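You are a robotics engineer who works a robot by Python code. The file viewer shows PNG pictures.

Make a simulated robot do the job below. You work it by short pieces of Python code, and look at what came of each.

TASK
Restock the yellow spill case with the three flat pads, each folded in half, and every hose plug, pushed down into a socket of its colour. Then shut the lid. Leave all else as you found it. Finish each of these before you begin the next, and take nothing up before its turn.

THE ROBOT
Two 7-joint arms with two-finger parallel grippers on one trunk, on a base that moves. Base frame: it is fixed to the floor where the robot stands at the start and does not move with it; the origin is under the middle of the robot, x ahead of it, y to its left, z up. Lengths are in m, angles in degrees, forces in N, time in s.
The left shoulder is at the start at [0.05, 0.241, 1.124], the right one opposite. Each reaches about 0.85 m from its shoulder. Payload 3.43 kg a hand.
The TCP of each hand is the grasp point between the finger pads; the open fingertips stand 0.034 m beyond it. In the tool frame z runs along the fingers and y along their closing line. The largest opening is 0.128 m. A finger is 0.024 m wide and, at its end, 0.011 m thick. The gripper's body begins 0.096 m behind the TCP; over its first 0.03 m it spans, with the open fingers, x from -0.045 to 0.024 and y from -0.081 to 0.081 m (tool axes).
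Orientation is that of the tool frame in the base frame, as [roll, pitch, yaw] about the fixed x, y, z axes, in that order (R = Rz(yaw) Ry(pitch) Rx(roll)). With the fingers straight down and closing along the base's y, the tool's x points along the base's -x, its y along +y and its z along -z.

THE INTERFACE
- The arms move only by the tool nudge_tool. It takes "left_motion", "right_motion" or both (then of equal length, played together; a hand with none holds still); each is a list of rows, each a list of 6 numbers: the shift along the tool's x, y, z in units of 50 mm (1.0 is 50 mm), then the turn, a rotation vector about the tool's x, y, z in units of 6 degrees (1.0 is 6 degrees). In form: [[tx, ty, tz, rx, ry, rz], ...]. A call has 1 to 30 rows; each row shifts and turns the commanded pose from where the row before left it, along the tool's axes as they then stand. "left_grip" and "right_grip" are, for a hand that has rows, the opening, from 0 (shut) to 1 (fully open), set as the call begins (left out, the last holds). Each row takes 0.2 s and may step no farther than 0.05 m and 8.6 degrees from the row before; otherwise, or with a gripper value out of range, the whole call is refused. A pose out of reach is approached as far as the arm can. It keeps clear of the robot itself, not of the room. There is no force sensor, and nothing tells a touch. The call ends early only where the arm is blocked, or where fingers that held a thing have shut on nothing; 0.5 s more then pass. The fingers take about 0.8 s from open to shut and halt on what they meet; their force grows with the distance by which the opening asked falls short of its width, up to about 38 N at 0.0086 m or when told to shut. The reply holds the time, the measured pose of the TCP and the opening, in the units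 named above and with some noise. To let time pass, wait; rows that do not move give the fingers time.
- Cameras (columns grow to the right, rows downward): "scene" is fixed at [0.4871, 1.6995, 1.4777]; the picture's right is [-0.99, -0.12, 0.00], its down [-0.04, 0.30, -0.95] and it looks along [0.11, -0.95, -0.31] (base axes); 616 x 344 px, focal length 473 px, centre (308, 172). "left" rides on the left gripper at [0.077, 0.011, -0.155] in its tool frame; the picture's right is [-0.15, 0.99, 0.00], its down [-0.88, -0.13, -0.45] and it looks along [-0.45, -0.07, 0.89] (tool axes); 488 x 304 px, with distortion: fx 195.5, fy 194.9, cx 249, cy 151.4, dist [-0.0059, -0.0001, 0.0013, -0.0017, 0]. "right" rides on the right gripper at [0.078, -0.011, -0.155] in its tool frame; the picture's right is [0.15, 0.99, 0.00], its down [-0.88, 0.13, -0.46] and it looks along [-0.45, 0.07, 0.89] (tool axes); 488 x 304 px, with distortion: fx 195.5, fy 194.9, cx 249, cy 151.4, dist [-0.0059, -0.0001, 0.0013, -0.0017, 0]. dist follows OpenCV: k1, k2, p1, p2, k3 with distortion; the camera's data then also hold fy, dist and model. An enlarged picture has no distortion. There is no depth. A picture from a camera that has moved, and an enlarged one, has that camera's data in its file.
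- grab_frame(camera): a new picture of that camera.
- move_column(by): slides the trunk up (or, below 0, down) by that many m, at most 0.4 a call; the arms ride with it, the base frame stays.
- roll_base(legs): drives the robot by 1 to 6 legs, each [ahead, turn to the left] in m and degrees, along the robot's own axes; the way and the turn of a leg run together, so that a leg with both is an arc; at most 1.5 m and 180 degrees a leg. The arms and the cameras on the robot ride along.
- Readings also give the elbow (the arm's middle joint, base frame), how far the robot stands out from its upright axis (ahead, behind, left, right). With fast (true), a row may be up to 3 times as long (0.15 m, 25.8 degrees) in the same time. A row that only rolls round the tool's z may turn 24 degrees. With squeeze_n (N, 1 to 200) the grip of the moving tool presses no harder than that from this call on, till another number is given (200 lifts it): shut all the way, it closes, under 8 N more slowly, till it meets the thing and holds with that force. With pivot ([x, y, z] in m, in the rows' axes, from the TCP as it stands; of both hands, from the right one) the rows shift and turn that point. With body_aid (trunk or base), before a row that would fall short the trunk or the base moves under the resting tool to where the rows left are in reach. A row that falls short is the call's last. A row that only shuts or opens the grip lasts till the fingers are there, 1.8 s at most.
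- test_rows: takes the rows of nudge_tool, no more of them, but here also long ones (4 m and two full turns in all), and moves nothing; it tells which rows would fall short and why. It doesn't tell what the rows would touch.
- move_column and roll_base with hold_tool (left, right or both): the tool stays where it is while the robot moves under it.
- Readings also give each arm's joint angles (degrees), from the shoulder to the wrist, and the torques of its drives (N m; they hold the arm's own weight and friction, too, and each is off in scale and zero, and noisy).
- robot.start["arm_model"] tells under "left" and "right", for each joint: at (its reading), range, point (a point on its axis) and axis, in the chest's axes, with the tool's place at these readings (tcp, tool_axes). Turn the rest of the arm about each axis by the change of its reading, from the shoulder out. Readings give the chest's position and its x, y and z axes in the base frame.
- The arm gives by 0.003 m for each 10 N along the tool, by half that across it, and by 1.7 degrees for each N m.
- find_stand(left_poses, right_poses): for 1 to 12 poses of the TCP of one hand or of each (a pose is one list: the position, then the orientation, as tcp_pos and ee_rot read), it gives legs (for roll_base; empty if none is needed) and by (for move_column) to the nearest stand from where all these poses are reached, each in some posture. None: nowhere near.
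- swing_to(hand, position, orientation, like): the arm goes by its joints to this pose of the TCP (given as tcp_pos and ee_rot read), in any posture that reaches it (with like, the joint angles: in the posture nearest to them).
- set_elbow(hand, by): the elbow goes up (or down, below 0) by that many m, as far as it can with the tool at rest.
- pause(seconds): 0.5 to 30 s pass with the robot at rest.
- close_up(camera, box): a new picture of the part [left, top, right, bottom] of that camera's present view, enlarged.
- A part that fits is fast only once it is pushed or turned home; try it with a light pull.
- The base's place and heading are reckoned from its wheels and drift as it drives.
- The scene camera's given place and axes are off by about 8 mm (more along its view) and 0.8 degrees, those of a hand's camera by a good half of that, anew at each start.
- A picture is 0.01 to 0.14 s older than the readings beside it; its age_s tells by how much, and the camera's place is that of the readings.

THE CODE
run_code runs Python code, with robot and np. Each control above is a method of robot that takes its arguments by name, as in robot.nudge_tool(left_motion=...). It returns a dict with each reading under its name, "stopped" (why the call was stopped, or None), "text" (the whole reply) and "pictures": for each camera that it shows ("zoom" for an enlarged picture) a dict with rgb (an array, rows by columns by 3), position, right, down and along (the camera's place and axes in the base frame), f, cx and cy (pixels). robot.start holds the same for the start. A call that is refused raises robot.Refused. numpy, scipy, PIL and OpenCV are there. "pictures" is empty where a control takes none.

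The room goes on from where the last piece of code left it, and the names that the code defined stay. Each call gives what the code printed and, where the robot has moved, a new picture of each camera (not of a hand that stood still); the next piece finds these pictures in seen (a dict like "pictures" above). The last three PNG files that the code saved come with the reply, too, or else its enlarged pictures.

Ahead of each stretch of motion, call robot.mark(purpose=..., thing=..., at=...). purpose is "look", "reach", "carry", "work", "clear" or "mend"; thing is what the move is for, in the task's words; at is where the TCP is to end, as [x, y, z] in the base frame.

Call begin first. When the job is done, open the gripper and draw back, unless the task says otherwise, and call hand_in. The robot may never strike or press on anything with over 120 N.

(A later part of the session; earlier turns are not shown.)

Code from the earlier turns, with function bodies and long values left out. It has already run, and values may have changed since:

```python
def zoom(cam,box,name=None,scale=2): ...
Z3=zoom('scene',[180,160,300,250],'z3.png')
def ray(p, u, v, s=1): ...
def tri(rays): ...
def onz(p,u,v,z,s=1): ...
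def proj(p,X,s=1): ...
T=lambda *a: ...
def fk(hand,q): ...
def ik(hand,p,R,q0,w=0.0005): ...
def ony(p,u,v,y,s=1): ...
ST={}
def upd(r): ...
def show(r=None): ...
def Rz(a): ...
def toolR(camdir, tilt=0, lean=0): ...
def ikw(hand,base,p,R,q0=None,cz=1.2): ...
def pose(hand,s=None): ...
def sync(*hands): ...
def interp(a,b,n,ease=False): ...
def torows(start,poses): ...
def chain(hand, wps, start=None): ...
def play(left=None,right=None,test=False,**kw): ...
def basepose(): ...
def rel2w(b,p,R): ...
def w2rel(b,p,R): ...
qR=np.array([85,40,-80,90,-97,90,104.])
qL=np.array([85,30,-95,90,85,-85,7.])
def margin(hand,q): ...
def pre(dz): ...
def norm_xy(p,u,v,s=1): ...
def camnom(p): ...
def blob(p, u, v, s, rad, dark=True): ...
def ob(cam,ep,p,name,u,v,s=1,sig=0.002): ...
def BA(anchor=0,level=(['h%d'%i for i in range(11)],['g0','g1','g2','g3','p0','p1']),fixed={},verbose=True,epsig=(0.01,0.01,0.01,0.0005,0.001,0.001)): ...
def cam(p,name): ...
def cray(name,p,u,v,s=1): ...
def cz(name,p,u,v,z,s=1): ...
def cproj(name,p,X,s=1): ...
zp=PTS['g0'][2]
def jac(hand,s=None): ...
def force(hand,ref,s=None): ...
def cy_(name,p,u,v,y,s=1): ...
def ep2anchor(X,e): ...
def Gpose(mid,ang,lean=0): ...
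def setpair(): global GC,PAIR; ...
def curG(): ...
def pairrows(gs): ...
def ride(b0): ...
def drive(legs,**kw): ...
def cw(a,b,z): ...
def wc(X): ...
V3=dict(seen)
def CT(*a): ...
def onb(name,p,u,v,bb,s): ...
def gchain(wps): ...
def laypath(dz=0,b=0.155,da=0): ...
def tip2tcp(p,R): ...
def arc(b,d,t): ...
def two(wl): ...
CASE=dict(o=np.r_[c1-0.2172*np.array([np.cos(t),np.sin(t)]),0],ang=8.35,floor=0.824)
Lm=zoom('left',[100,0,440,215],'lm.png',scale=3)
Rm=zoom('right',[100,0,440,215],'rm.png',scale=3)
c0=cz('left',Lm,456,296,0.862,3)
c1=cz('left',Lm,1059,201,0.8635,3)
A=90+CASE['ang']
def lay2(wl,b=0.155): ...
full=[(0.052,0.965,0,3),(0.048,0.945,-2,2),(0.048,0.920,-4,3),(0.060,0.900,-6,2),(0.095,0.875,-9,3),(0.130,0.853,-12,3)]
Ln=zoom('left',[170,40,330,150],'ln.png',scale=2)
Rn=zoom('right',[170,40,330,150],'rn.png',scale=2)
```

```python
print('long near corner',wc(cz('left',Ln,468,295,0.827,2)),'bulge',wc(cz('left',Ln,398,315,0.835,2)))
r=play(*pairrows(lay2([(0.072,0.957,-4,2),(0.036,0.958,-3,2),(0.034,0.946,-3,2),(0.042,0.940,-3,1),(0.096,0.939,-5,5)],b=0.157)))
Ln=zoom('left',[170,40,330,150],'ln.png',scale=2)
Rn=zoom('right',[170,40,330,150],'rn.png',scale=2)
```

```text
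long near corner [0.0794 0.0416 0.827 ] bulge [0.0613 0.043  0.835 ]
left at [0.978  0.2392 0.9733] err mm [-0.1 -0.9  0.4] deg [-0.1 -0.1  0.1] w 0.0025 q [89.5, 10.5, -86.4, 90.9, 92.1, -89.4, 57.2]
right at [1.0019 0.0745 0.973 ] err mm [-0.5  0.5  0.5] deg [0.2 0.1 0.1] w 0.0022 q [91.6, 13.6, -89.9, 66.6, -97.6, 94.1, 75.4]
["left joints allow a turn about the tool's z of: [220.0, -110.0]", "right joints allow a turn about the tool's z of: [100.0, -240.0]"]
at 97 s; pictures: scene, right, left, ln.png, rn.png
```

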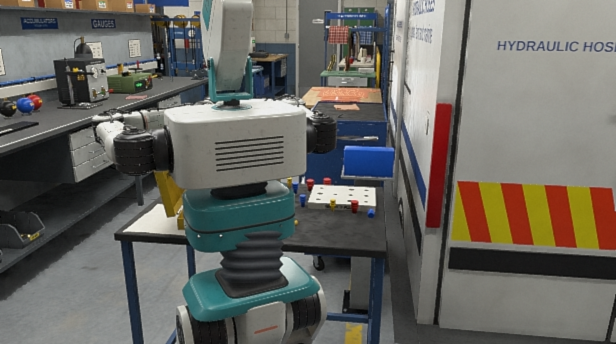

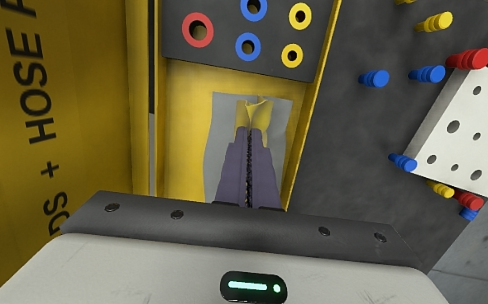

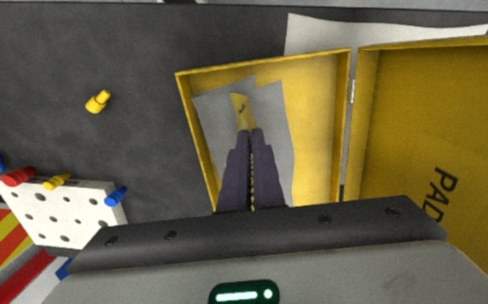

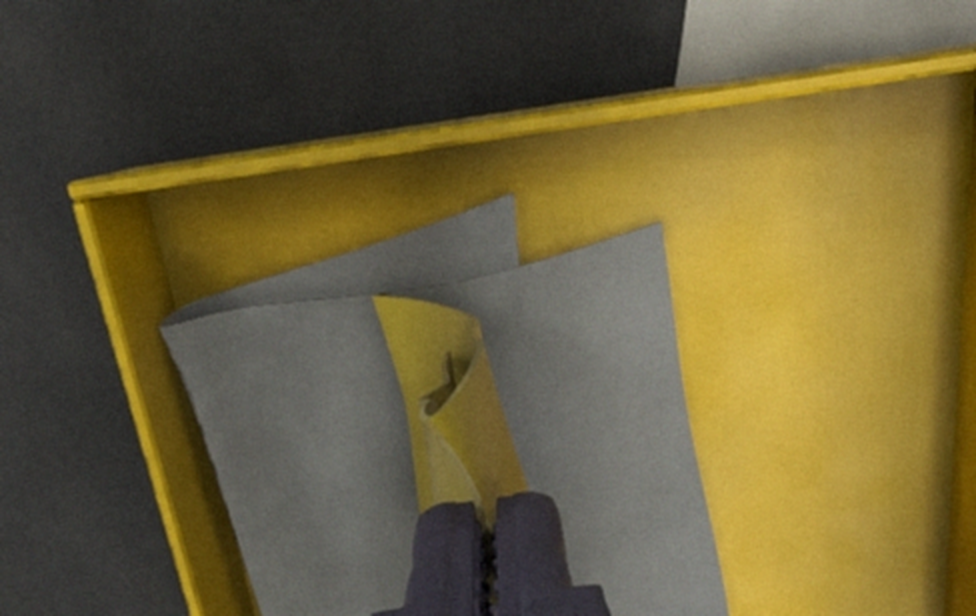

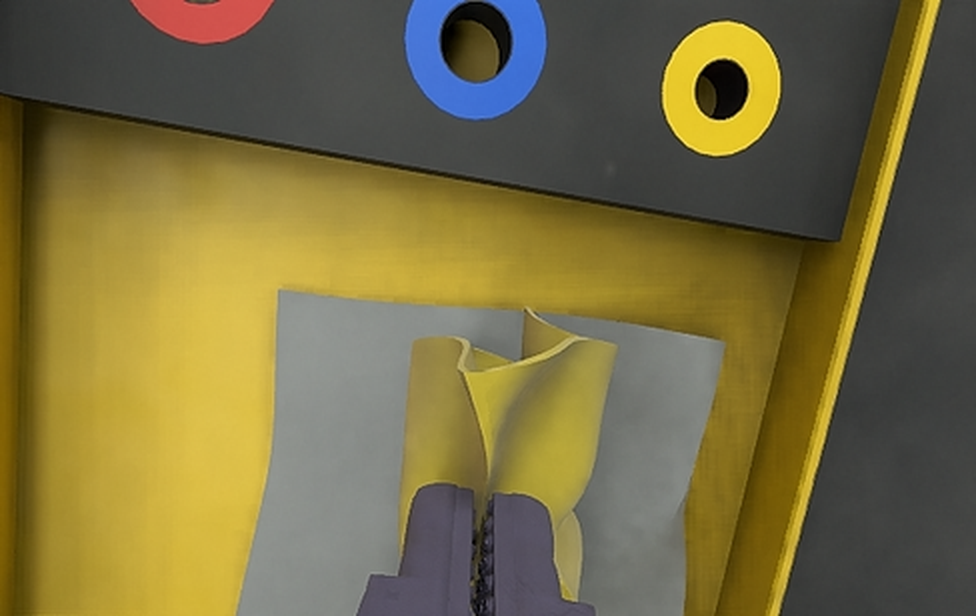

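```python
print('long near corner',wc(cz('left',Ln,372,296,0.828,2)))
_C=CASE; CASE=dict(o=np.array([0.900,0.312,0.0]),ang=5.0)
# lid top rim from the earlier picture, taken with the case at its first place
Lrim=V3['left']
for u_,v_ in [(471,35),(424,203),(487,60),(437,218)]:
    print([wc(cz('left',Lrim,u_,v_,z))[:2].round(3) for z in (1.075,1.085)])
CASE=_C
gs=lay2([(0.090,0.926,-5,2),(0.079,0.912,-5,2),(0.090,0.897,-6,2),(0.120,0.873,-7,3),(0.143,0.853,-8,3)],b=0.157)
robot.mark(purpose='carry',thing='yellow pad',at=[float(v) for v in cw(0.148,0.07,0.887)])
r=play(*pairrows(gs))
Ln=zoom('left',[130,30,350,180],'ln.png',scale=2)
Rn=zoom('right',[150,30,370,180],'rn.png',scale=2)
```

```text
long near corner [0.0585 0.04   0.828 ]
[array([0.267, 0.006]), array([0.254, 0.006])]
[array([0.276, 0.163]), array([0.262, 0.151])]
[array([0.288, 0.025]), array([0.274, 0.023])]
[array([0.301, 0.192]), array([0.285, 0.177])]
left at [1.0264 0.2468 0.8872] err mm [ 0.1 -0.4  0.5] deg [-0.2 -0.  -0.1] w 0.0025 q [80.1, 19.0, -90.0, 91.6, 85.6, -80.8, 48.9]
right at [1.0509 0.082  0.8862] err mm [ 0.3  0.9 -0.1] deg [ 0.   0.1 -0.2] w 0.0022 q [83.7, -1.6, -94.3, 44.7, -101.8, 87.6, 70.5]
["left joints allow a turn about the tool's z of: [220.0, -120.0]", "right joints allow a turn about the tool's z of: [100.0, -240.0]"]
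at 100 s; pictures: scene, right, left, ln.png, rn.png
```

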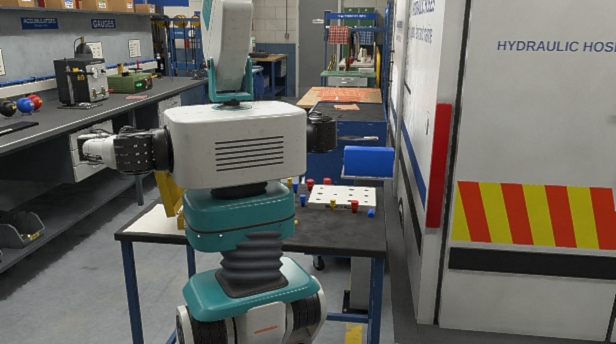

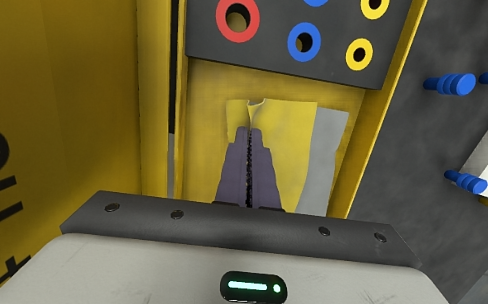

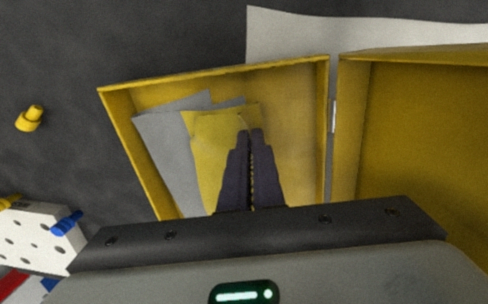

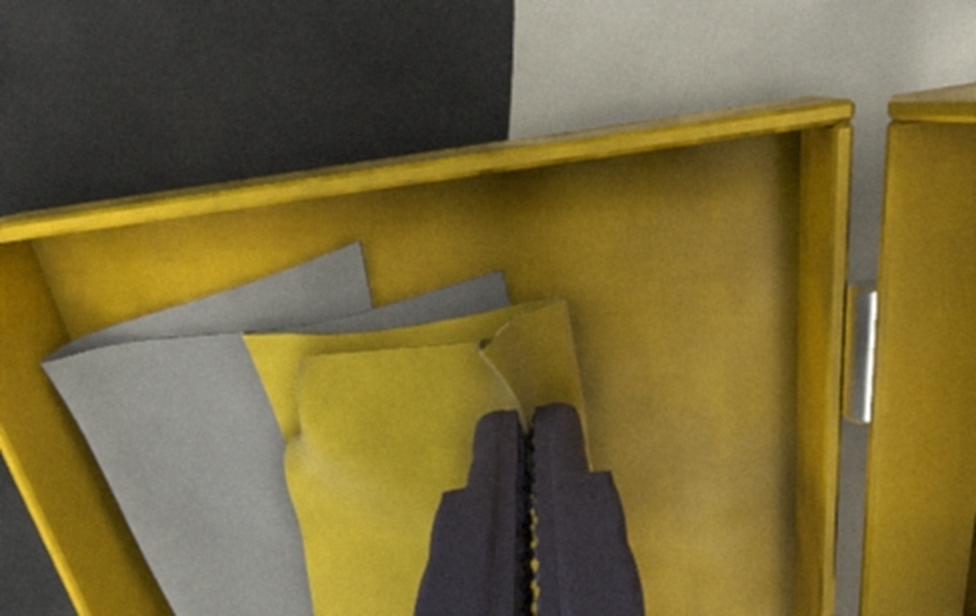

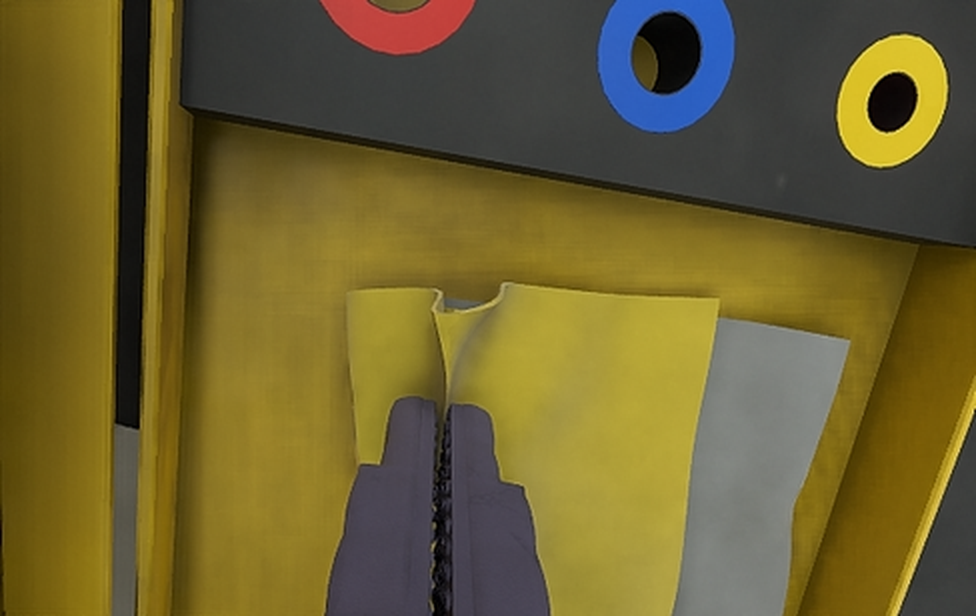

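```python
Lo=zoom('left',[172,92,252,145],'lo.png',scale=3)
print('bottom corner',wc(cz('left',Ln,244,334,0.828,2)),'top',wc(cz('left',Ln,303,356,0.838,2)),wc(cz('left',Ln,286,445,0.832,2)),'loop',wc(cz('left',Ln,566,300,0.832,2)))
print('far top corner',wc(cz('right',Rn,719,299,0.830,2)),'edge',wc(cz('right',Rn,680,600,0.83,2)),'loop',wc(cz('right',Rn,346,292,0.845,2)))
```

```text
bottom corner [0.0593 0.0401 0.828 ] top [0.0803 0.0457 0.838 ] [0.0641 0.074  0.832 ] loop [0.1542 0.0398 0.832 ]
far top corner [0.0616 0.29   0.83  ] edge [0.0481 0.1926 0.83  ] loop [0.1699 0.2789 0.845 ]
at 100 s; pictures: lo.png
```

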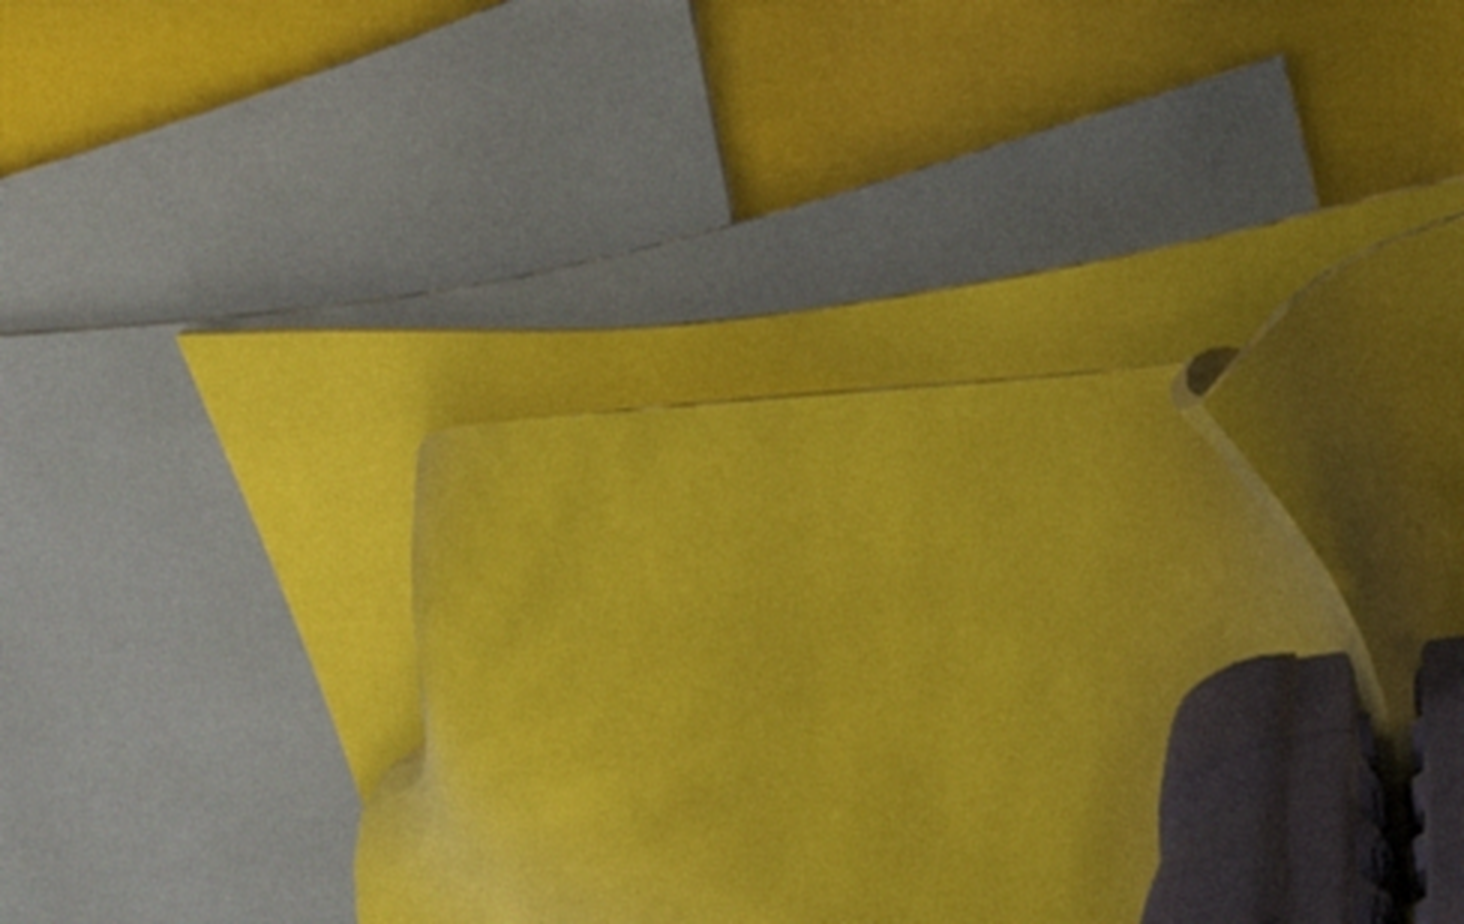

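```python
robot.mark(purpose='clear',thing='yellow pad',at=[float(v) for v in cw(0.11,0.07,1.0)])
gs=lay2([(0.146,0.855,-8,2),(0.163,0.866,-4,3),(0.160,0.895,-1,2),(0.12,0.965,0,4)],b=0.157)
r=play(*pairrows(gs),left_grip=0.22,right_grip=0.22)
Lp_=zoom('left',[130,0,400,200],'lp.png',scale=3)
Rp_=zoom('right',[130,20,400,210],'rp.png',scale=3)
```

```text
left at [0.9979 0.2428 0.9996] err mm [-1.  -0.4  0.6] deg [-0.2 -0.2 -0.1] w 0.0286 q [93.4, 10.3, -86.3, 90.6, 93.1, -94.3, 57.1]
right at [1.023  0.0772 0.999 ] err mm [-0.2  0.1  0.3] deg [-0.1 -0.2  0.3] w 0.0282 q [92.9, 13.5, -87.1, 66.4, -96.6, 92.2, 75.6]
["left joints allow a turn about the tool's z of: [220.0, -110.0]", "right joints allow a turn about the tool's z of: [100.0, -240.0]"]
at 103 s; pictures: scene, right, left, lp.png, rp.png
```

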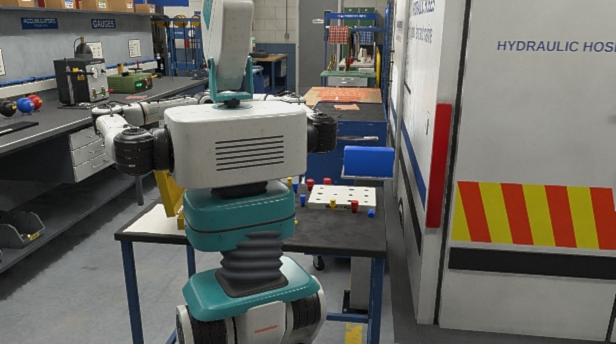

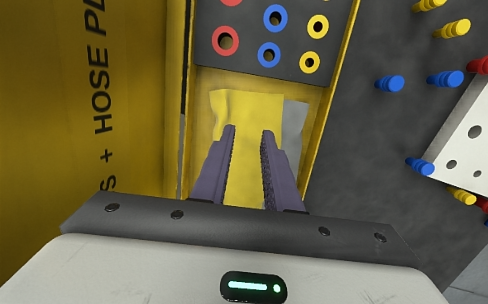

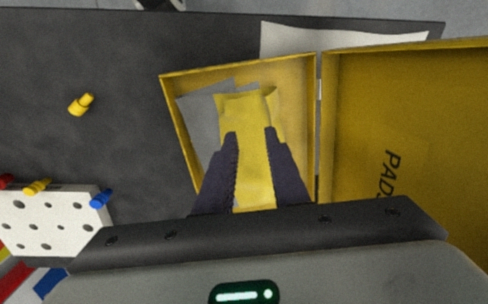

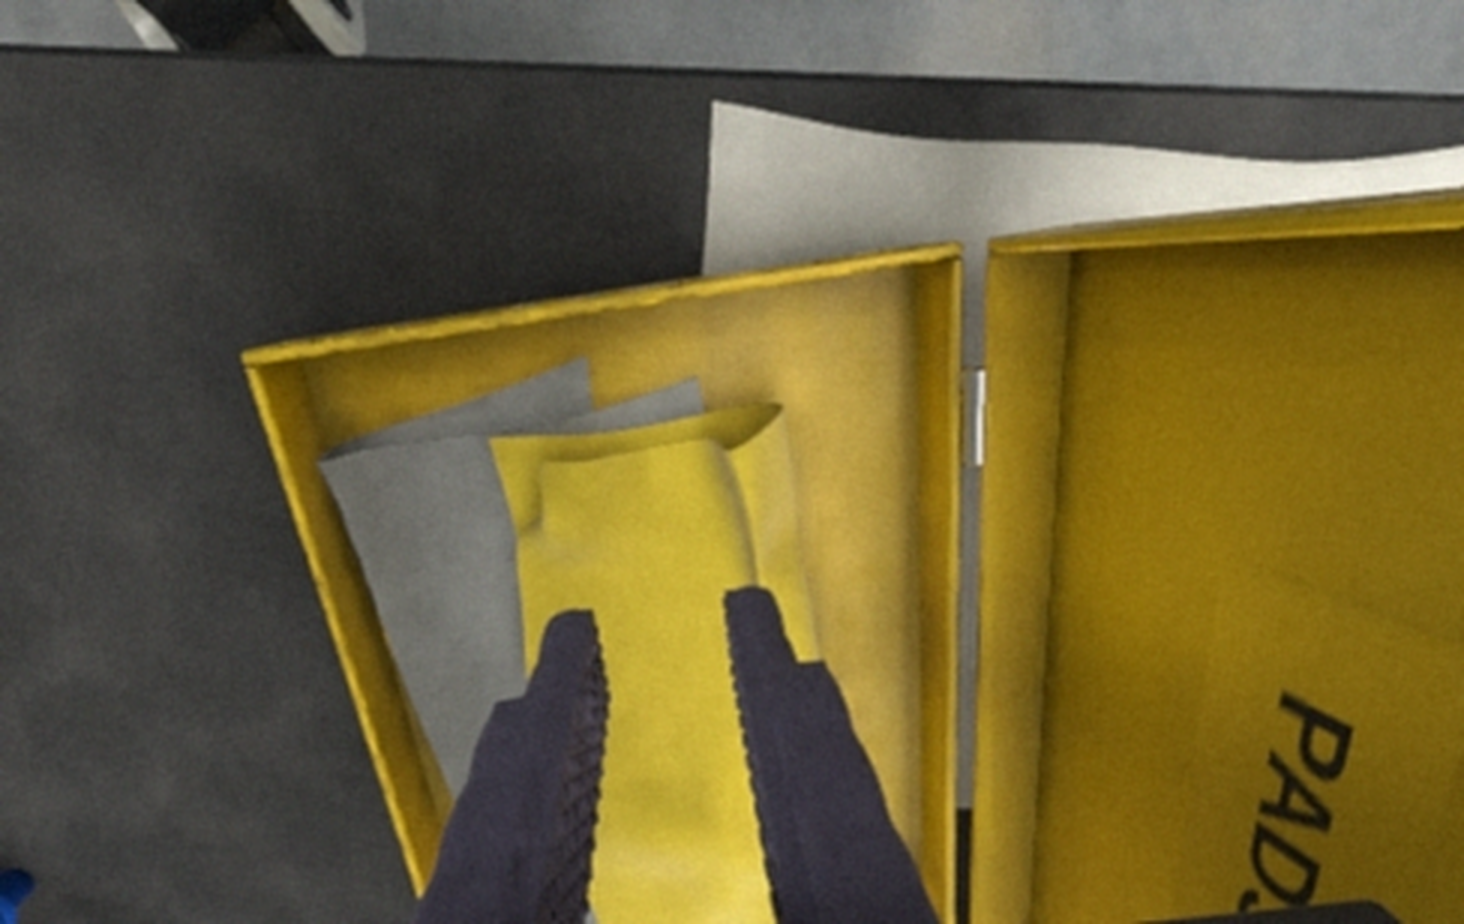

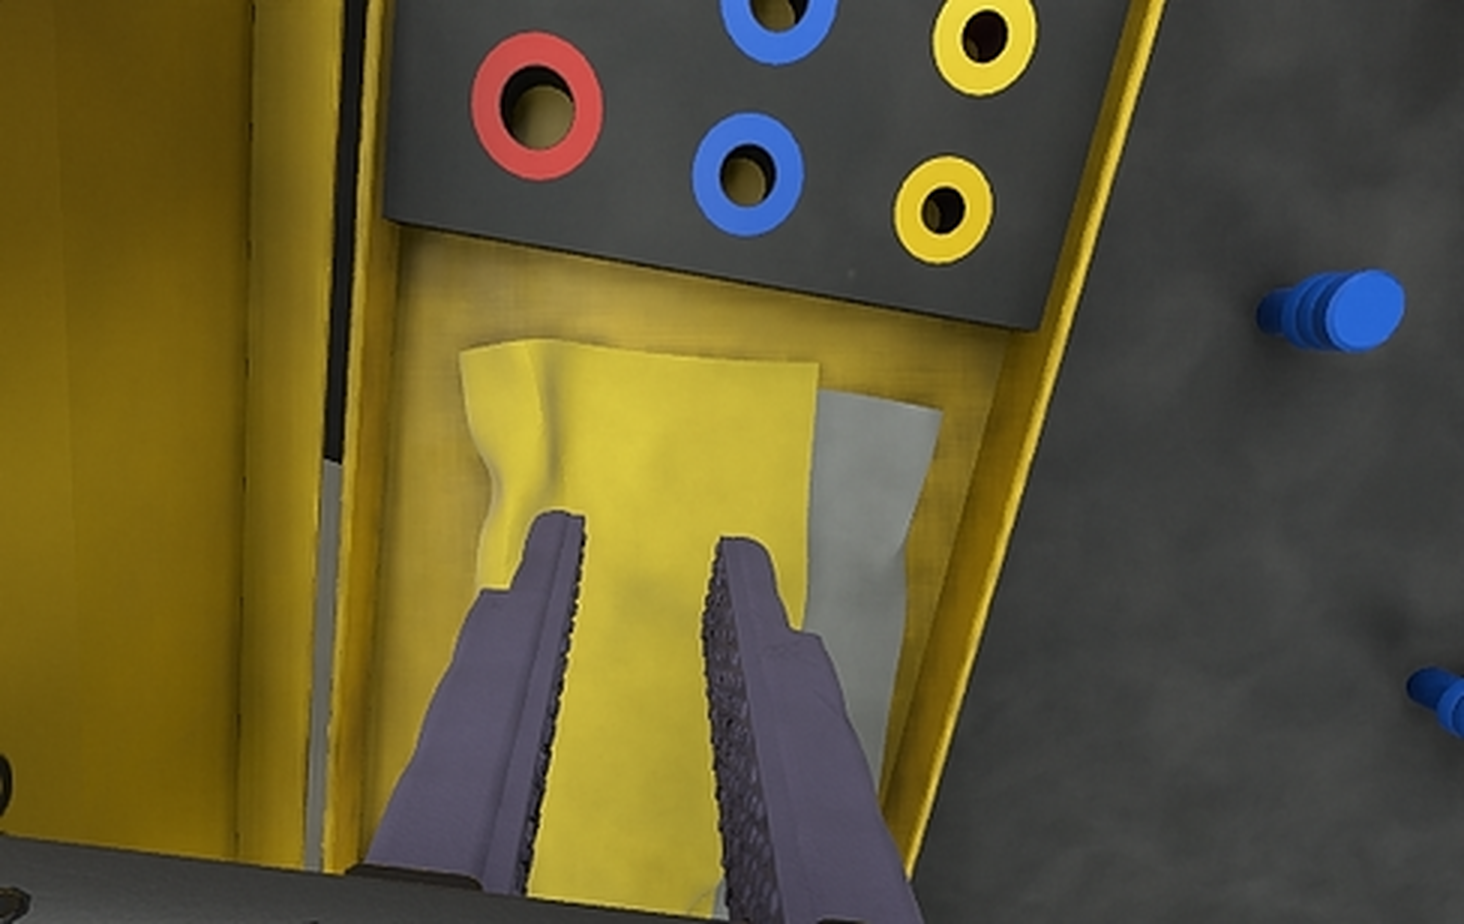

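```python
c0=cz('left',Lp_,242,354,0.862,3); c1=cz('left',Lp_,961,242,0.8635,3); print(c0,c1)
print('yellow',[wc(cz('left',Lp_,u_,v_,z,3)).round(3) for u_,v_,z in [(488,437,.828),(782,405,.835)]],[wc(cz('right',Rp_,u_,v_,z,3)).round(3) for u_,v_,z in [(818,364,.83),(460,352,.84)]])
print('white near edge',[cz('left',Lp_,u_,v_,zp,3)[:2] for u_,v_ in [(713,101),(830,123),(950,139),(1130,145),(1300,160),(1460,146)]])
print('table far edge',[ep2anchor(cz('scene',Z3,u_,v_,0.818,2),0)[:2] for u_,v_ in [(735,163),(880,169),(1100,179)]])
qRp=np.array([80,10,-90,60,-97,85,160.]); qLp=np.array([80,40,-95,90,85,-85,-30.])
for S in [(0.785,0.616,-70),(0.785,0.616,-80),(0.785,0.616,-88),(0.81,0.575,-70),(0.81,0.575,-80),(0.81,0.575,-88)]:
    print(S)
    for hand,p,c,q0 in (('left',(1.225,0.221,.855),-2,qLp),('right',(1.045,0.231,.855),178,qRp),('right',(1.045,0.23,1.02),178,qRp)):
        q,e,pts=ikw(hand,S,p,toolR(c),q0,cz=1.195); print('  ',hand,q.round(0),round(e,4),'elbow',pts[3].round(2))
```

```text
[0.8686 0.2959 0.862 ] [1.0856 0.3274 0.8635]
yellow [array([0.061, 0.041, 0.828]), array([0.166, 0.044, 0.835])] [array([0.066, 0.293, 0.83 ]), array([0.187, 0.278, 0.84 ])]
white near edge [array([1.0144, 0.367 ]), array([1.0518, 0.3613]), array([1.0906, 0.3571]), array([1.1487, 0.3556]), array([1.2047, 0.3517]), array([1.2549, 0.3557])]
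table far edge [array([ 0.9385, -0.2159]), array([ 0.8542, -0.2158]), array([ 0.7273, -0.2141])]
(0.785, 0.616, -70)
   left [ 80.  45. -94.  83.  84. -78. -73.] 0.0 elbow [1.3  0.51 1.15]
   right [  52.  -18.  -53.   62. -147.  106.  170.] 0.0 elbow [0.76 0.3  1.03]
   right [ 125.  -19. -131.   64.  -32.   68.  170.] 0.0 elbow [0.77 0.3  1.35]
(0.785, 0.616, -80)
   left [ 80.  62. -95.  94.  84. -76. -69.] 0.0 elbow [1.32 0.5  1.16]
   right [  65.  -21.  -75.   53. -122.   91.  170.] 0.0177 elbow [0.73 0.29 1.08]
   right [ 111.  -21. -107.   55.  -58.   79.  170.] 0.0187 elbow [0.73 0.28 1.29]
(0.785, 0.616, -88)
   left [ 79.  76. -96. 101.  84. -74. -68.] 0.0 elbow [1.33 0.49 1.17]
   right [  69.  -21.  -85.   59. -112.   81.  170.] 0.0445 elbow [0.68 0.3  1.1 ]
   right [104. -21. -95.  59. -71.  79. 170.] 0.0445 elbow [0.68 0.29 1.26]
(0.81, 0.575, -70)
   left [ 80.  51. -95.  96.  82. -78. -65.] 0.0 elbow [1.34 0.49 1.16]
   right [  41.  -17.  -50.   76. -156.  113.  170.] 0.0056 elbow [0.77 0.29 0.98]
   right [ 137.  -20. -134.   79.  -22.   59.  170.] 0.0 elbow [0.78 0.29 1.39]
(0.81, 0.575, -80)
   left [ 79.  67. -96. 106.  81. -76. -62.] 0.0 elbow [1.35 0.48 1.17]
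   right [  49.  -21.  -62.   68. -144.  105.  170.] 0.0126 elbow [0.74 0.29 1.02]
   right [ 126.  -21. -120.   70.  -37.   66.  170.] 0.0162 elbow [0.75 0.27 1.35]
(0.81, 0.575, -88)
   left [ 78.  81. -97. 113.  81. -74. -61.] 0.0 elbow [1.36 0.48 1.18]
   right [  57.  -21.  -74.   67. -128.   94.  170.] 0.0325 elbow [0.71 0.28 1.05]
   right [ 116.  -21. -107.   67.  -53.   71.  170.] 0.0348 elbow [0.71 0.26 1.31]
at 103 s; pictures: none, as the robot has not moved
```

```python
def rep(S,items,cz_=1.195):
    s=''
    for hand,p,R,q0 in items:
        q,e,pts=ikw(hand,S,p,R,q0,cz=cz_); s+='\n     %s %s e%.3f el%s'%(hand[0],q.round(0),e,pts[3].round(2))
    print(np.round(S,3),s)
for S in [(0.81,0.71,-66),(0.84,0.73,-68),(0.86,0.74,-72),(0.88,0.73,-72)]:
    rep(S,[('left',(1.225,0.20,.855),toolR(-2),qLp),('right',(1.045,0.21,.855),toolR(178),qRp),('right',(1.045,0.235,.855),toolR(178),qRp),('right',(1.045,0.27,0.98),toolR(178),qRp)])
CP=dict(o=np.array([0.872,0.157,0]),ang=10.0); _C=CASE; CASE=CP
for S in [(0.81,0.575,-60),(0.81,0.575,-66),(0.84,0.575,-66),(0.84,0.575,-72)]:
    it=[]
    for a,z,ln in ((0.15,0.97,10),(0.05,0.865,20)):
        g=Gpose(cw(a,0.155,z),100,ln)
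        for hand,dx,R,q0 in (('left',0.09,toolR(0),qL),('right',-0.09,toolR(180,-8),qR)):
            Rw=g[1]@R; it.append((hand,tip2tcp(g[0]+g[1]@[dx,0,0],Rw),Rw,q0))
    rep(S,it)
CASE=_C
```

```text
[  0.81   0.71 -66.  ] 
     l [ 80.   9. -92.  32.  88. -80. -93.] e0.000 el[1.2  0.5  1.14]
     r [ 79.  -2. -91.  49. -99.  82. 168.] e0.000 el[0.76 0.3  1.13]
     r [  68.   -2.  -71.   56. -119.   93.  170.] e0.000 el[0.76 0.31 1.09]
     r [  71.   -6.  -54.   64. -125.  113.  170.] e0.016 el[0.78 0.32 1.11]
[  0.84   0.73 -68.  ] 
     l [ 80.   6. -92.  29.  88. -80. -91.] e0.000 el[1.21 0.5  1.14]
     r [ 79.  -0. -90.  50. -98.  82. 164.] e0.000 el[0.77 0.32 1.13]
     r [  77.    2.  -89.   57. -101.   84.  170.] e0.000 el[0.76 0.32 1.13]
     r [  71.   -3.  -55.   68. -122.  113.  170.] e0.009 el[0.77 0.33 1.11]
[  0.86   0.74 -72.  ] 
     l [ 80.  13. -92.  39.  87. -80. -84.] e0.000 el[1.25 0.5  1.14]
     r [ 79.  -4. -91.  44. -98.  82. 159.] e0.000 el[0.78 0.34 1.13]
     r [ 78.  -1. -91.  54. -99.  83. 166.] e0.000 el[0.77 0.34 1.13]
     r [  73.   -3.  -58.   67. -120.  112.  170.] e0.000 el[0.77 0.35 1.11]
[  0.88   0.73 -72.  ] 
     l [ 80.  15. -92.  47.  87. -80. -78.] e0.000 el[1.28 0.49 1.14]
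     r [ 79.   2. -91.  55. -99.  83. 164.] e0.000 el[0.77 0.32 1.13]
     r [  78.    4.  -91.   63. -100.   83.  170.] e0.000 el[0.76 0.32 1.13]
     r [  71.   -0.  -58.   73. -119.  113.  170.] e0.009 el[0.77 0.33 1.11]
[  0.81    0.575 -60.   ] 
     l [ 96.  -6. -91.  61.  89. -99.  47.] e0.000 el[1.15 0.36 1.23]
     r [ 90.   9. -80.  41. -97.  84.  52.] e0.000 el[0.76 0.13 1.2 ]
     l [ 79. -21. -90.  54.  68. -97.  54.] e0.031 el[1.07 0.35 1.14]
     r [ 75.  35. -78.  67. -96.  68.  51.] e0.000 el[0.61 0.11 1.13]
[  0.81    0.575 -66.   ] 
     l [ 96.   3. -92.  70.  90. -99.  52.] e0.000 el[1.17 0.34 1.23]
     r [ 93. -12. -79.  11. -96.  82.  37.] e0.000 el[0.81 0.19 1.21]
     l [  80.  -21.  -90.   47.   69. -101.   54.] e0.007 el[1.04 0.32 1.14]
     r [ 76.  24. -78.  57. -96.  69.  46.] e0.000 el[0.63 0.13 1.13]
[  0.84    0.575 -66.   ] 
     l [ 96.  -1. -91.  68.  91. -99.  55.] e0.000 el[1.18 0.34 1.23]
     r [ 91.   3. -80.  36. -97.  84.  48.] e0.000 el[0.77 0.15 1.2 ]
     l [ 80. -21. -90.  51.  69. -99.  58.] e0.021 el[1.07 0.32 1.14]
     r [ 75.  29. -78.  63. -95.  69.  46.] e0.000 el[0.63 0.13 1.13]
[  0.84    0.575 -72.   ] 
     l [ 97.   8. -92.  77.  92. -99.  60.] e0.000 el[1.2  0.32 1.23]
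     r [ 93. -17. -79.   8. -95.  81.  33.] e0.004 el[0.82 0.21 1.21]
     l [ 84. -20. -99.  47.  81. -99.  59.] e0.000 el[1.05 0.29 1.16]
     r [ 77.  17. -78.  51. -95.  69.  40.] e0.000 el[0.65 0.15 1.13]
at 103 s; pictures: none, as the robot has not moved
```

```python
qRi=np.array([80,10,-90,70,-97,85,20.])
for S in [(0.785,0.616,-58.4),(0.785,0.616,-48)]:
    rep(S,[('left',(1.235,0.323,.855),toolR(-2),qLp),('right',(1.04,0.332,.855),toolR(-2),qRi),('left',(1.235,0.35,1.11),toolR(-2),qLp),('right',(1.04,0.36,1.11),toolR(-2),qRi)])
CP=dict(o=np.array([0.872,0.242,0]),ang=9.0); _C=CASE; CASE=CP
for S in [(0.785,0.616,-58.4),(0.80,0.59,-58.4),(0.80,0.59,-62)]:
    it=[]
    for a,z,ln in ((0.15,1.08,14),(0.03,0.965,-5),(0.105,0.86,0)):
        g=Gpose(cw(a,0.148,z),99,ln)
        for hand,dx,R,q0 in (('left',0.0975,toolR(0),qL),('right',-0.0975,toolR(0),np.r_[qRi[:6],-80])):
            Rw=g[1]@R; it.append((hand,tip2tcp(g[0]+g[1]@[dx,0,0],Rw),Rw,q0))
    rep(S,it)
CASE=_C
```

```text
[  0.785   0.616 -58.4  ] 
     l [ 81.  44. -96.  93.  82. -78. -73.] e0.000 el[1.31 0.61 1.15]
     r [  77.    2.  -95.   90. -103.   85.   33.] e0.000 el[0.77 0.2  1.12]
     l [ 102.   47.  -79.   96.  101. -109.  -72.] e0.000 el[1.31 0.62 1.25]
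     r [103.  -3. -75.  88. -77. 104.  37.] e0.000 el[0.79 0.21 1.27]
[  0.785   0.616 -48.   ] 
     l [ 81.  27. -95.  81.  83. -80. -80.] e0.000 el[1.28 0.62 1.15]
     r [  76.   14.  -94.  100. -104.   85.   41.] e0.000 el[0.8  0.16 1.12]
     l [ 102.   30.  -80.   84.   99. -107.  -79.] e0.000 el[1.28 0.63 1.26]
     r [103.   9. -76.  98. -75. 104.  46.] e0.000 el[0.82 0.17 1.27]
[  0.785   0.616 -58.4  ] 
     l [ 109.   -1.  -88.   71.   98. -108.   49.] e0.000 el[1.15 0.44 1.3 ]
     r [ 101.    4.  -77.   29.  -87.   96. -130.] e0.000 el[0.76 0.19 1.26]
     l [ 93.  -4. -87.  75.  95. -90.  57.] e0.000 el[1.14 0.42 1.21]
     r [  93.   18.  -87.   51.  -93.   99. -124.] e0.000 el[0.7  0.15 1.21]
     l [ 83.   4. -93.  79.  84. -85.  53.] e0.000 el[1.18 0.44 1.16]
     r [  83.    4.  -88.   32.  -95.   85. -129.] e0.000 el[0.77 0.18 1.16]
[  0.8    0.59 -58.4 ] 
     l [ 110.    1.  -88.   79.  101. -108.   55.] e0.000 el[1.17 0.42 1.3 ]
     r [  99.   13.  -76.   49.  -86.   96. -119.] e0.000 el[0.74 0.14 1.25]
     l [ 94.  -3. -87.  82.  95. -89.  63.] e0.000 el[1.16 0.39 1.22]
     r [  93.   23.  -87.   64.  -92.   99. -117.] e0.000 el[0.68 0.12 1.21]
     l [ 83.   5. -93.  86.  83. -86.  59.] e0.000 el[1.2  0.42 1.15]
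     r [  83.   12.  -89.   51.  -95.   85. -119.] e0.000 el[0.74 0.14 1.16]
[  0.8    0.59 -62.  ] 
     l [ 111.    6.  -88.   83.  103. -108.   58.] e0.000 el[1.18 0.41 1.3 ]
     r [ 100.    5.  -76.   40.  -86.   96. -124.] e0.000 el[0.75 0.16 1.26]
     l [ 94.   2. -87.  87.  96. -89.  66.] e0.000 el[1.17 0.38 1.22]
     r [  93.   17.  -87.   58.  -92.   99. -120.] e0.000 el[0.69 0.13 1.21]
     l [ 83.  10. -93.  90.  83. -86.  62.] e0.000 el[1.21 0.4  1.15]
     r [  83.    5.  -89.   42.  -95.   85. -123.] e0.000 el[0.75 0.16 1.16]
at 103 s; pictures: none, as the robot has not moved
```

```python
CASE=dict(o=np.array([0.869,0.296,0.0]),ang=8.3,floor=0.823)
pr=cw(0.17,-0.053,0.870)
Lp=chain('left',[((1.02,0.40,1.0),toolR(75),5),((1.14,0.47,0.98),toolR(40),5),((1.24,0.44,0.95),toolR(8),5),((1.245,0.42,0.92),toolR(2),4,1)])
Rp=chain('right',[((0.97,0.20,0.99),toolR(310),5),((0.98,0.33,0.97),toolR(350),5),((pr[0]-0.005,pr[1]+0.008,0.93),toolR(8.3),5),(pr,toolR(8.3),4,1)])
r=play(Lp,Rp,test=True)
if 'every row' in r['text']:
    robot.mark(purpose='reach',thing='spill case (it stands on the white pad)',at=[float(v) for v in pr])
    r=play(Lp,Rp,left_grip=0.36,right_grip=0.47)
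    Lq=zoom('left',[60,0,440,240],'lq.png',scale=2)
    Rq=zoom('right',[60,0,440,240],'rq.png',scale=2)
```

```text
every row is in reach
left at [1.2452 0.4193 0.9208] err mm [ 0.2 -0.7  0.8] deg [0.1 0.  0.3] w 0.0466 q [81.0, 63.5, -86.2, 114.5, 84.6, -87.8, -68.4]
right at [1.0287 0.3727 0.8703] err mm [-0.9 -0.3  0.3] deg [-0.   0.1  0.2] w 0.0602 q [80.0, -0.7, -96.5, 95.9, -100.6, 84.9, 30.9]
["left joints allow a turn about the tool's z of: [100.0, -240.0]", "right joints allow a turn about the tool's z of: [150.0, -200.0]"]
at 107 s; pictures: scene, right, left, lq.png, rq.png
```

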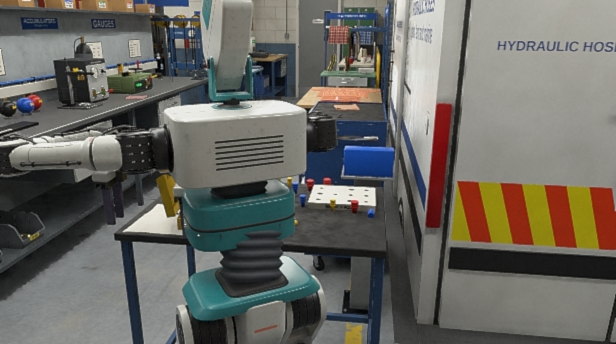

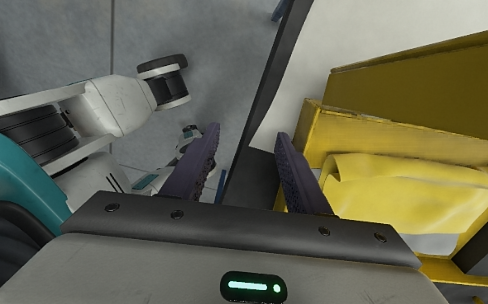

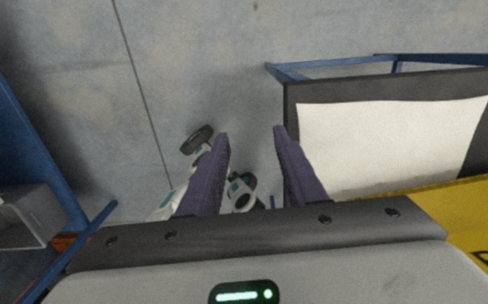

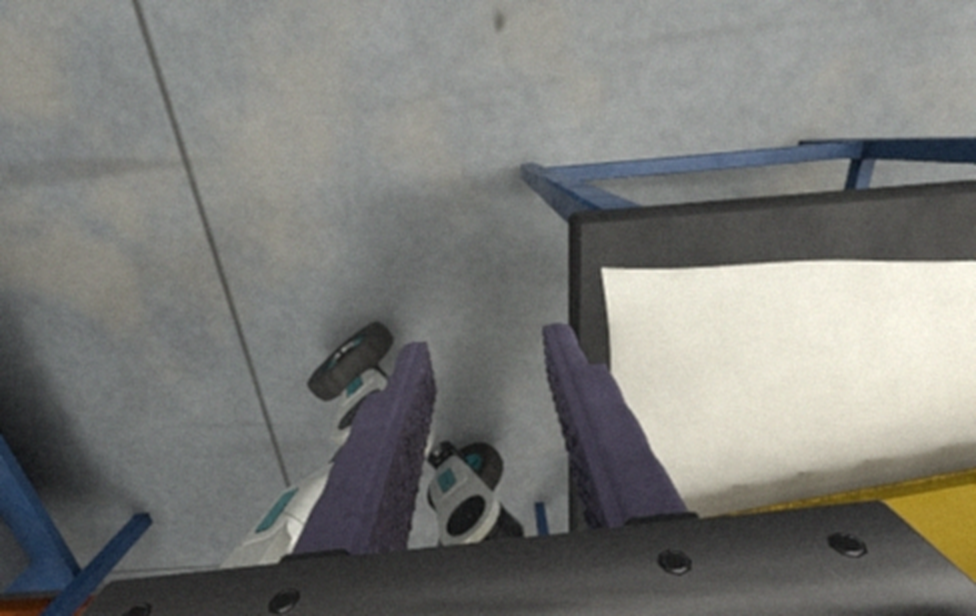

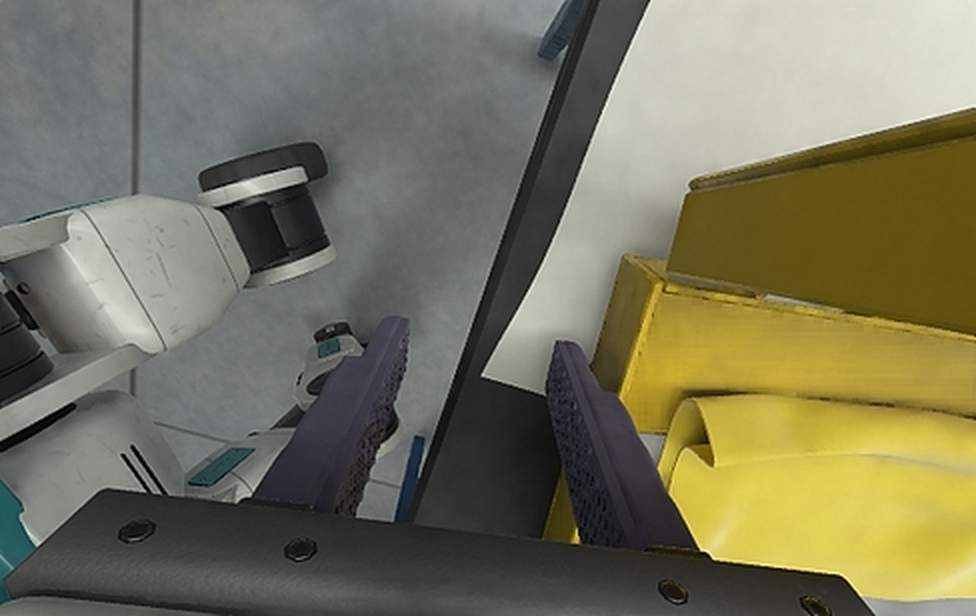

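```python
print('white corners',cz('right',Rq,481,376,zp,2),cz('left',Lq,601,267,zp,2))
r0=dict(ST)
robot.mark(purpose='work',thing='spill case (slide it off the white pad edge)',at=[pr[0]+0.002,pr[1]-0.067,0.87])
r=play(chain('left',[((1.24,0.345,0.92),toolR(-2),10,1)]),chain('right',[(pr+[0.002,-0.067,0],None,10,1)]))
print(force('right',r0))
Lq=zoom('left',[60,0,440,240],'lq.png',scale=3)
Rq=zoom('right',[60,0,440,240],'rq.png',scale=3)
```

```text
white corners [1.0134 0.3656 0.8207] [1.2632 0.3591 0.8207]
left at [1.2393 0.3453 0.9207] err mm [-0.7  0.3  0.7] deg [-0.2 -0.1 -0. ] w 0.0466 q [81.5, 49.8, -85.5, 100.9, 84.1, -89.0, -72.8]
right at [1.031  0.3144 0.8711] err mm [-0.6  8.4  1.1] deg [0.8 0.1 0.5] w 0.0581 q [80.7, 4.7, -95.6, 91.3, -98.6, 83.6, 20.3]
["left joints allow a turn about the tool's z of: [100.0, -240.0]", "right joints allow a turn about the tool's z of: [170.0, -190.0]"]
[-1.8651 16.3945  0.6044]
at 110 s; pictures: scene, right, left, lq.png, rq.png
```

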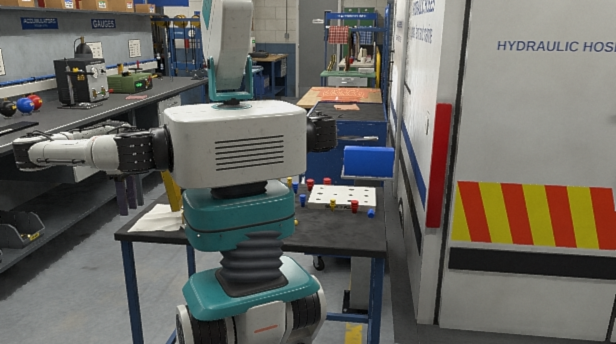

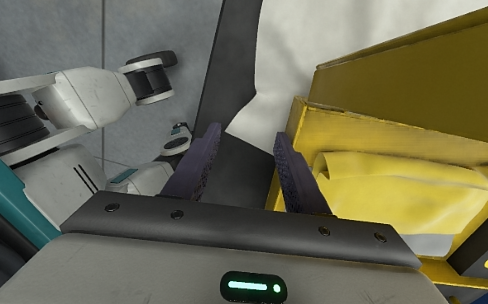

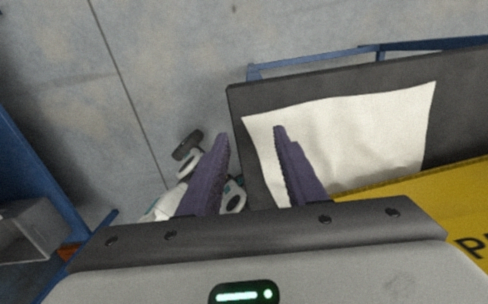

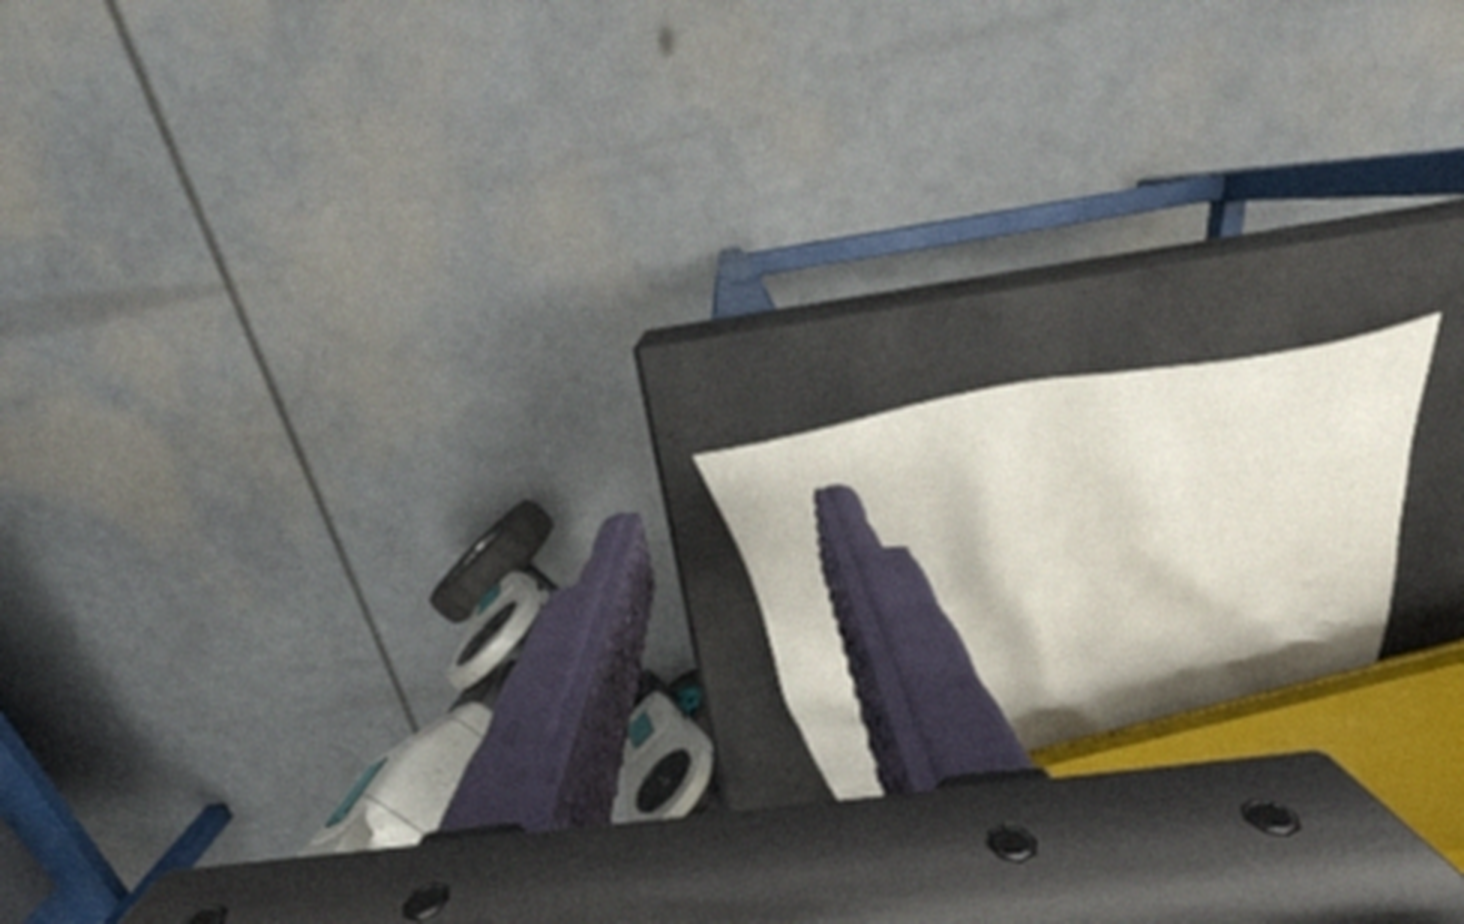

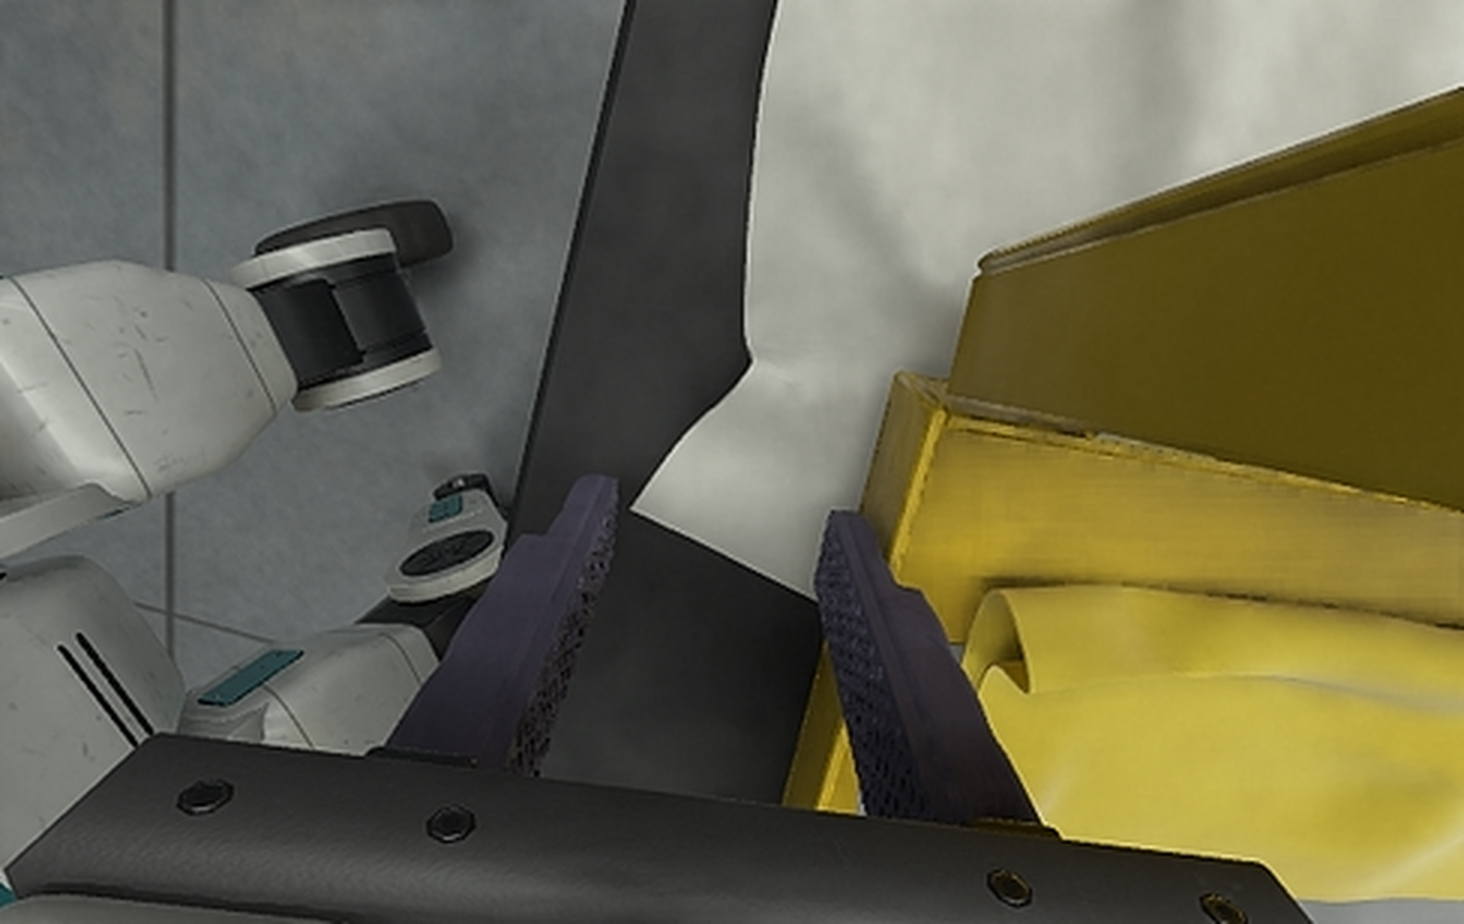

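```python
print('near edge R',[cz('right',Rq,u_,v_,zp,3)[:2] for u_,v_ in [(631,510),(680,440),(750,360),(745,280),(757,130),(777,2)]],'left edge',cz('right',Rq,815,598,zp,3)[:2])
print('L corners',cz('left',Lq,693,456,zp,3)[:2],cz('left',Lq,1441,312,zp,3)[:2],'far edge',cz('left',Lq,1378,658,zp,3)[:2],'near edge',[cz('left',Lq,u_,v_,zp,3)[:2] for u_,v_ in [(735,540),(770,640),(800,735),(838,799)]],'right edge',[cz('left',Lq,u_,v_,zp,3)[:2] for u_,v_ in [(850,420),(1040,380),(1250,358)]])
print('case back corner bottom',cz('right',Rq,897,372,0.8215,3),'top',cz('right',Rq,940,405,0.8635,3),'near wall bottom',cz('right',Rq,783,800,0.82,3))
print('lid corner',cz('right',Rq,975,275,0.862,3), 'table',cz('left',Lq,642,345,0.818,3))
Sq=zoom('scene',[110,190,213,248],'sq.png')
```

```text
near edge R [array([1.0242, 0.3394]), array([1.0495, 0.3312]), array([1.077, 0.319]), array([1.096 , 0.3267]), array([1.129 , 0.3345]), array([1.1539, 0.3381])] left edge [1.0132 0.2759]
L corners [1.2462 0.3582] [1.2507 0.1078] far edge [1.1142 0.0999] near edge [array([1.2115, 0.3489]), array([1.166 , 0.3424]), array([1.1166, 0.3367]), array([1.0778, 0.3245])] right edge [array([1.2492, 0.3017]), array([1.2515, 0.2366]), array([1.2465, 0.1673])]
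case back corner bottom [1.0864 0.2795 0.8215] top [1.0876 0.2782 0.8635] near wall bottom [0.9294 0.2569 0.82  ]
lid corner [1.1145 0.2823 0.862 ] table [1.2862 0.3679 0.818 ]
at 110 s; pictures: sq.png
```

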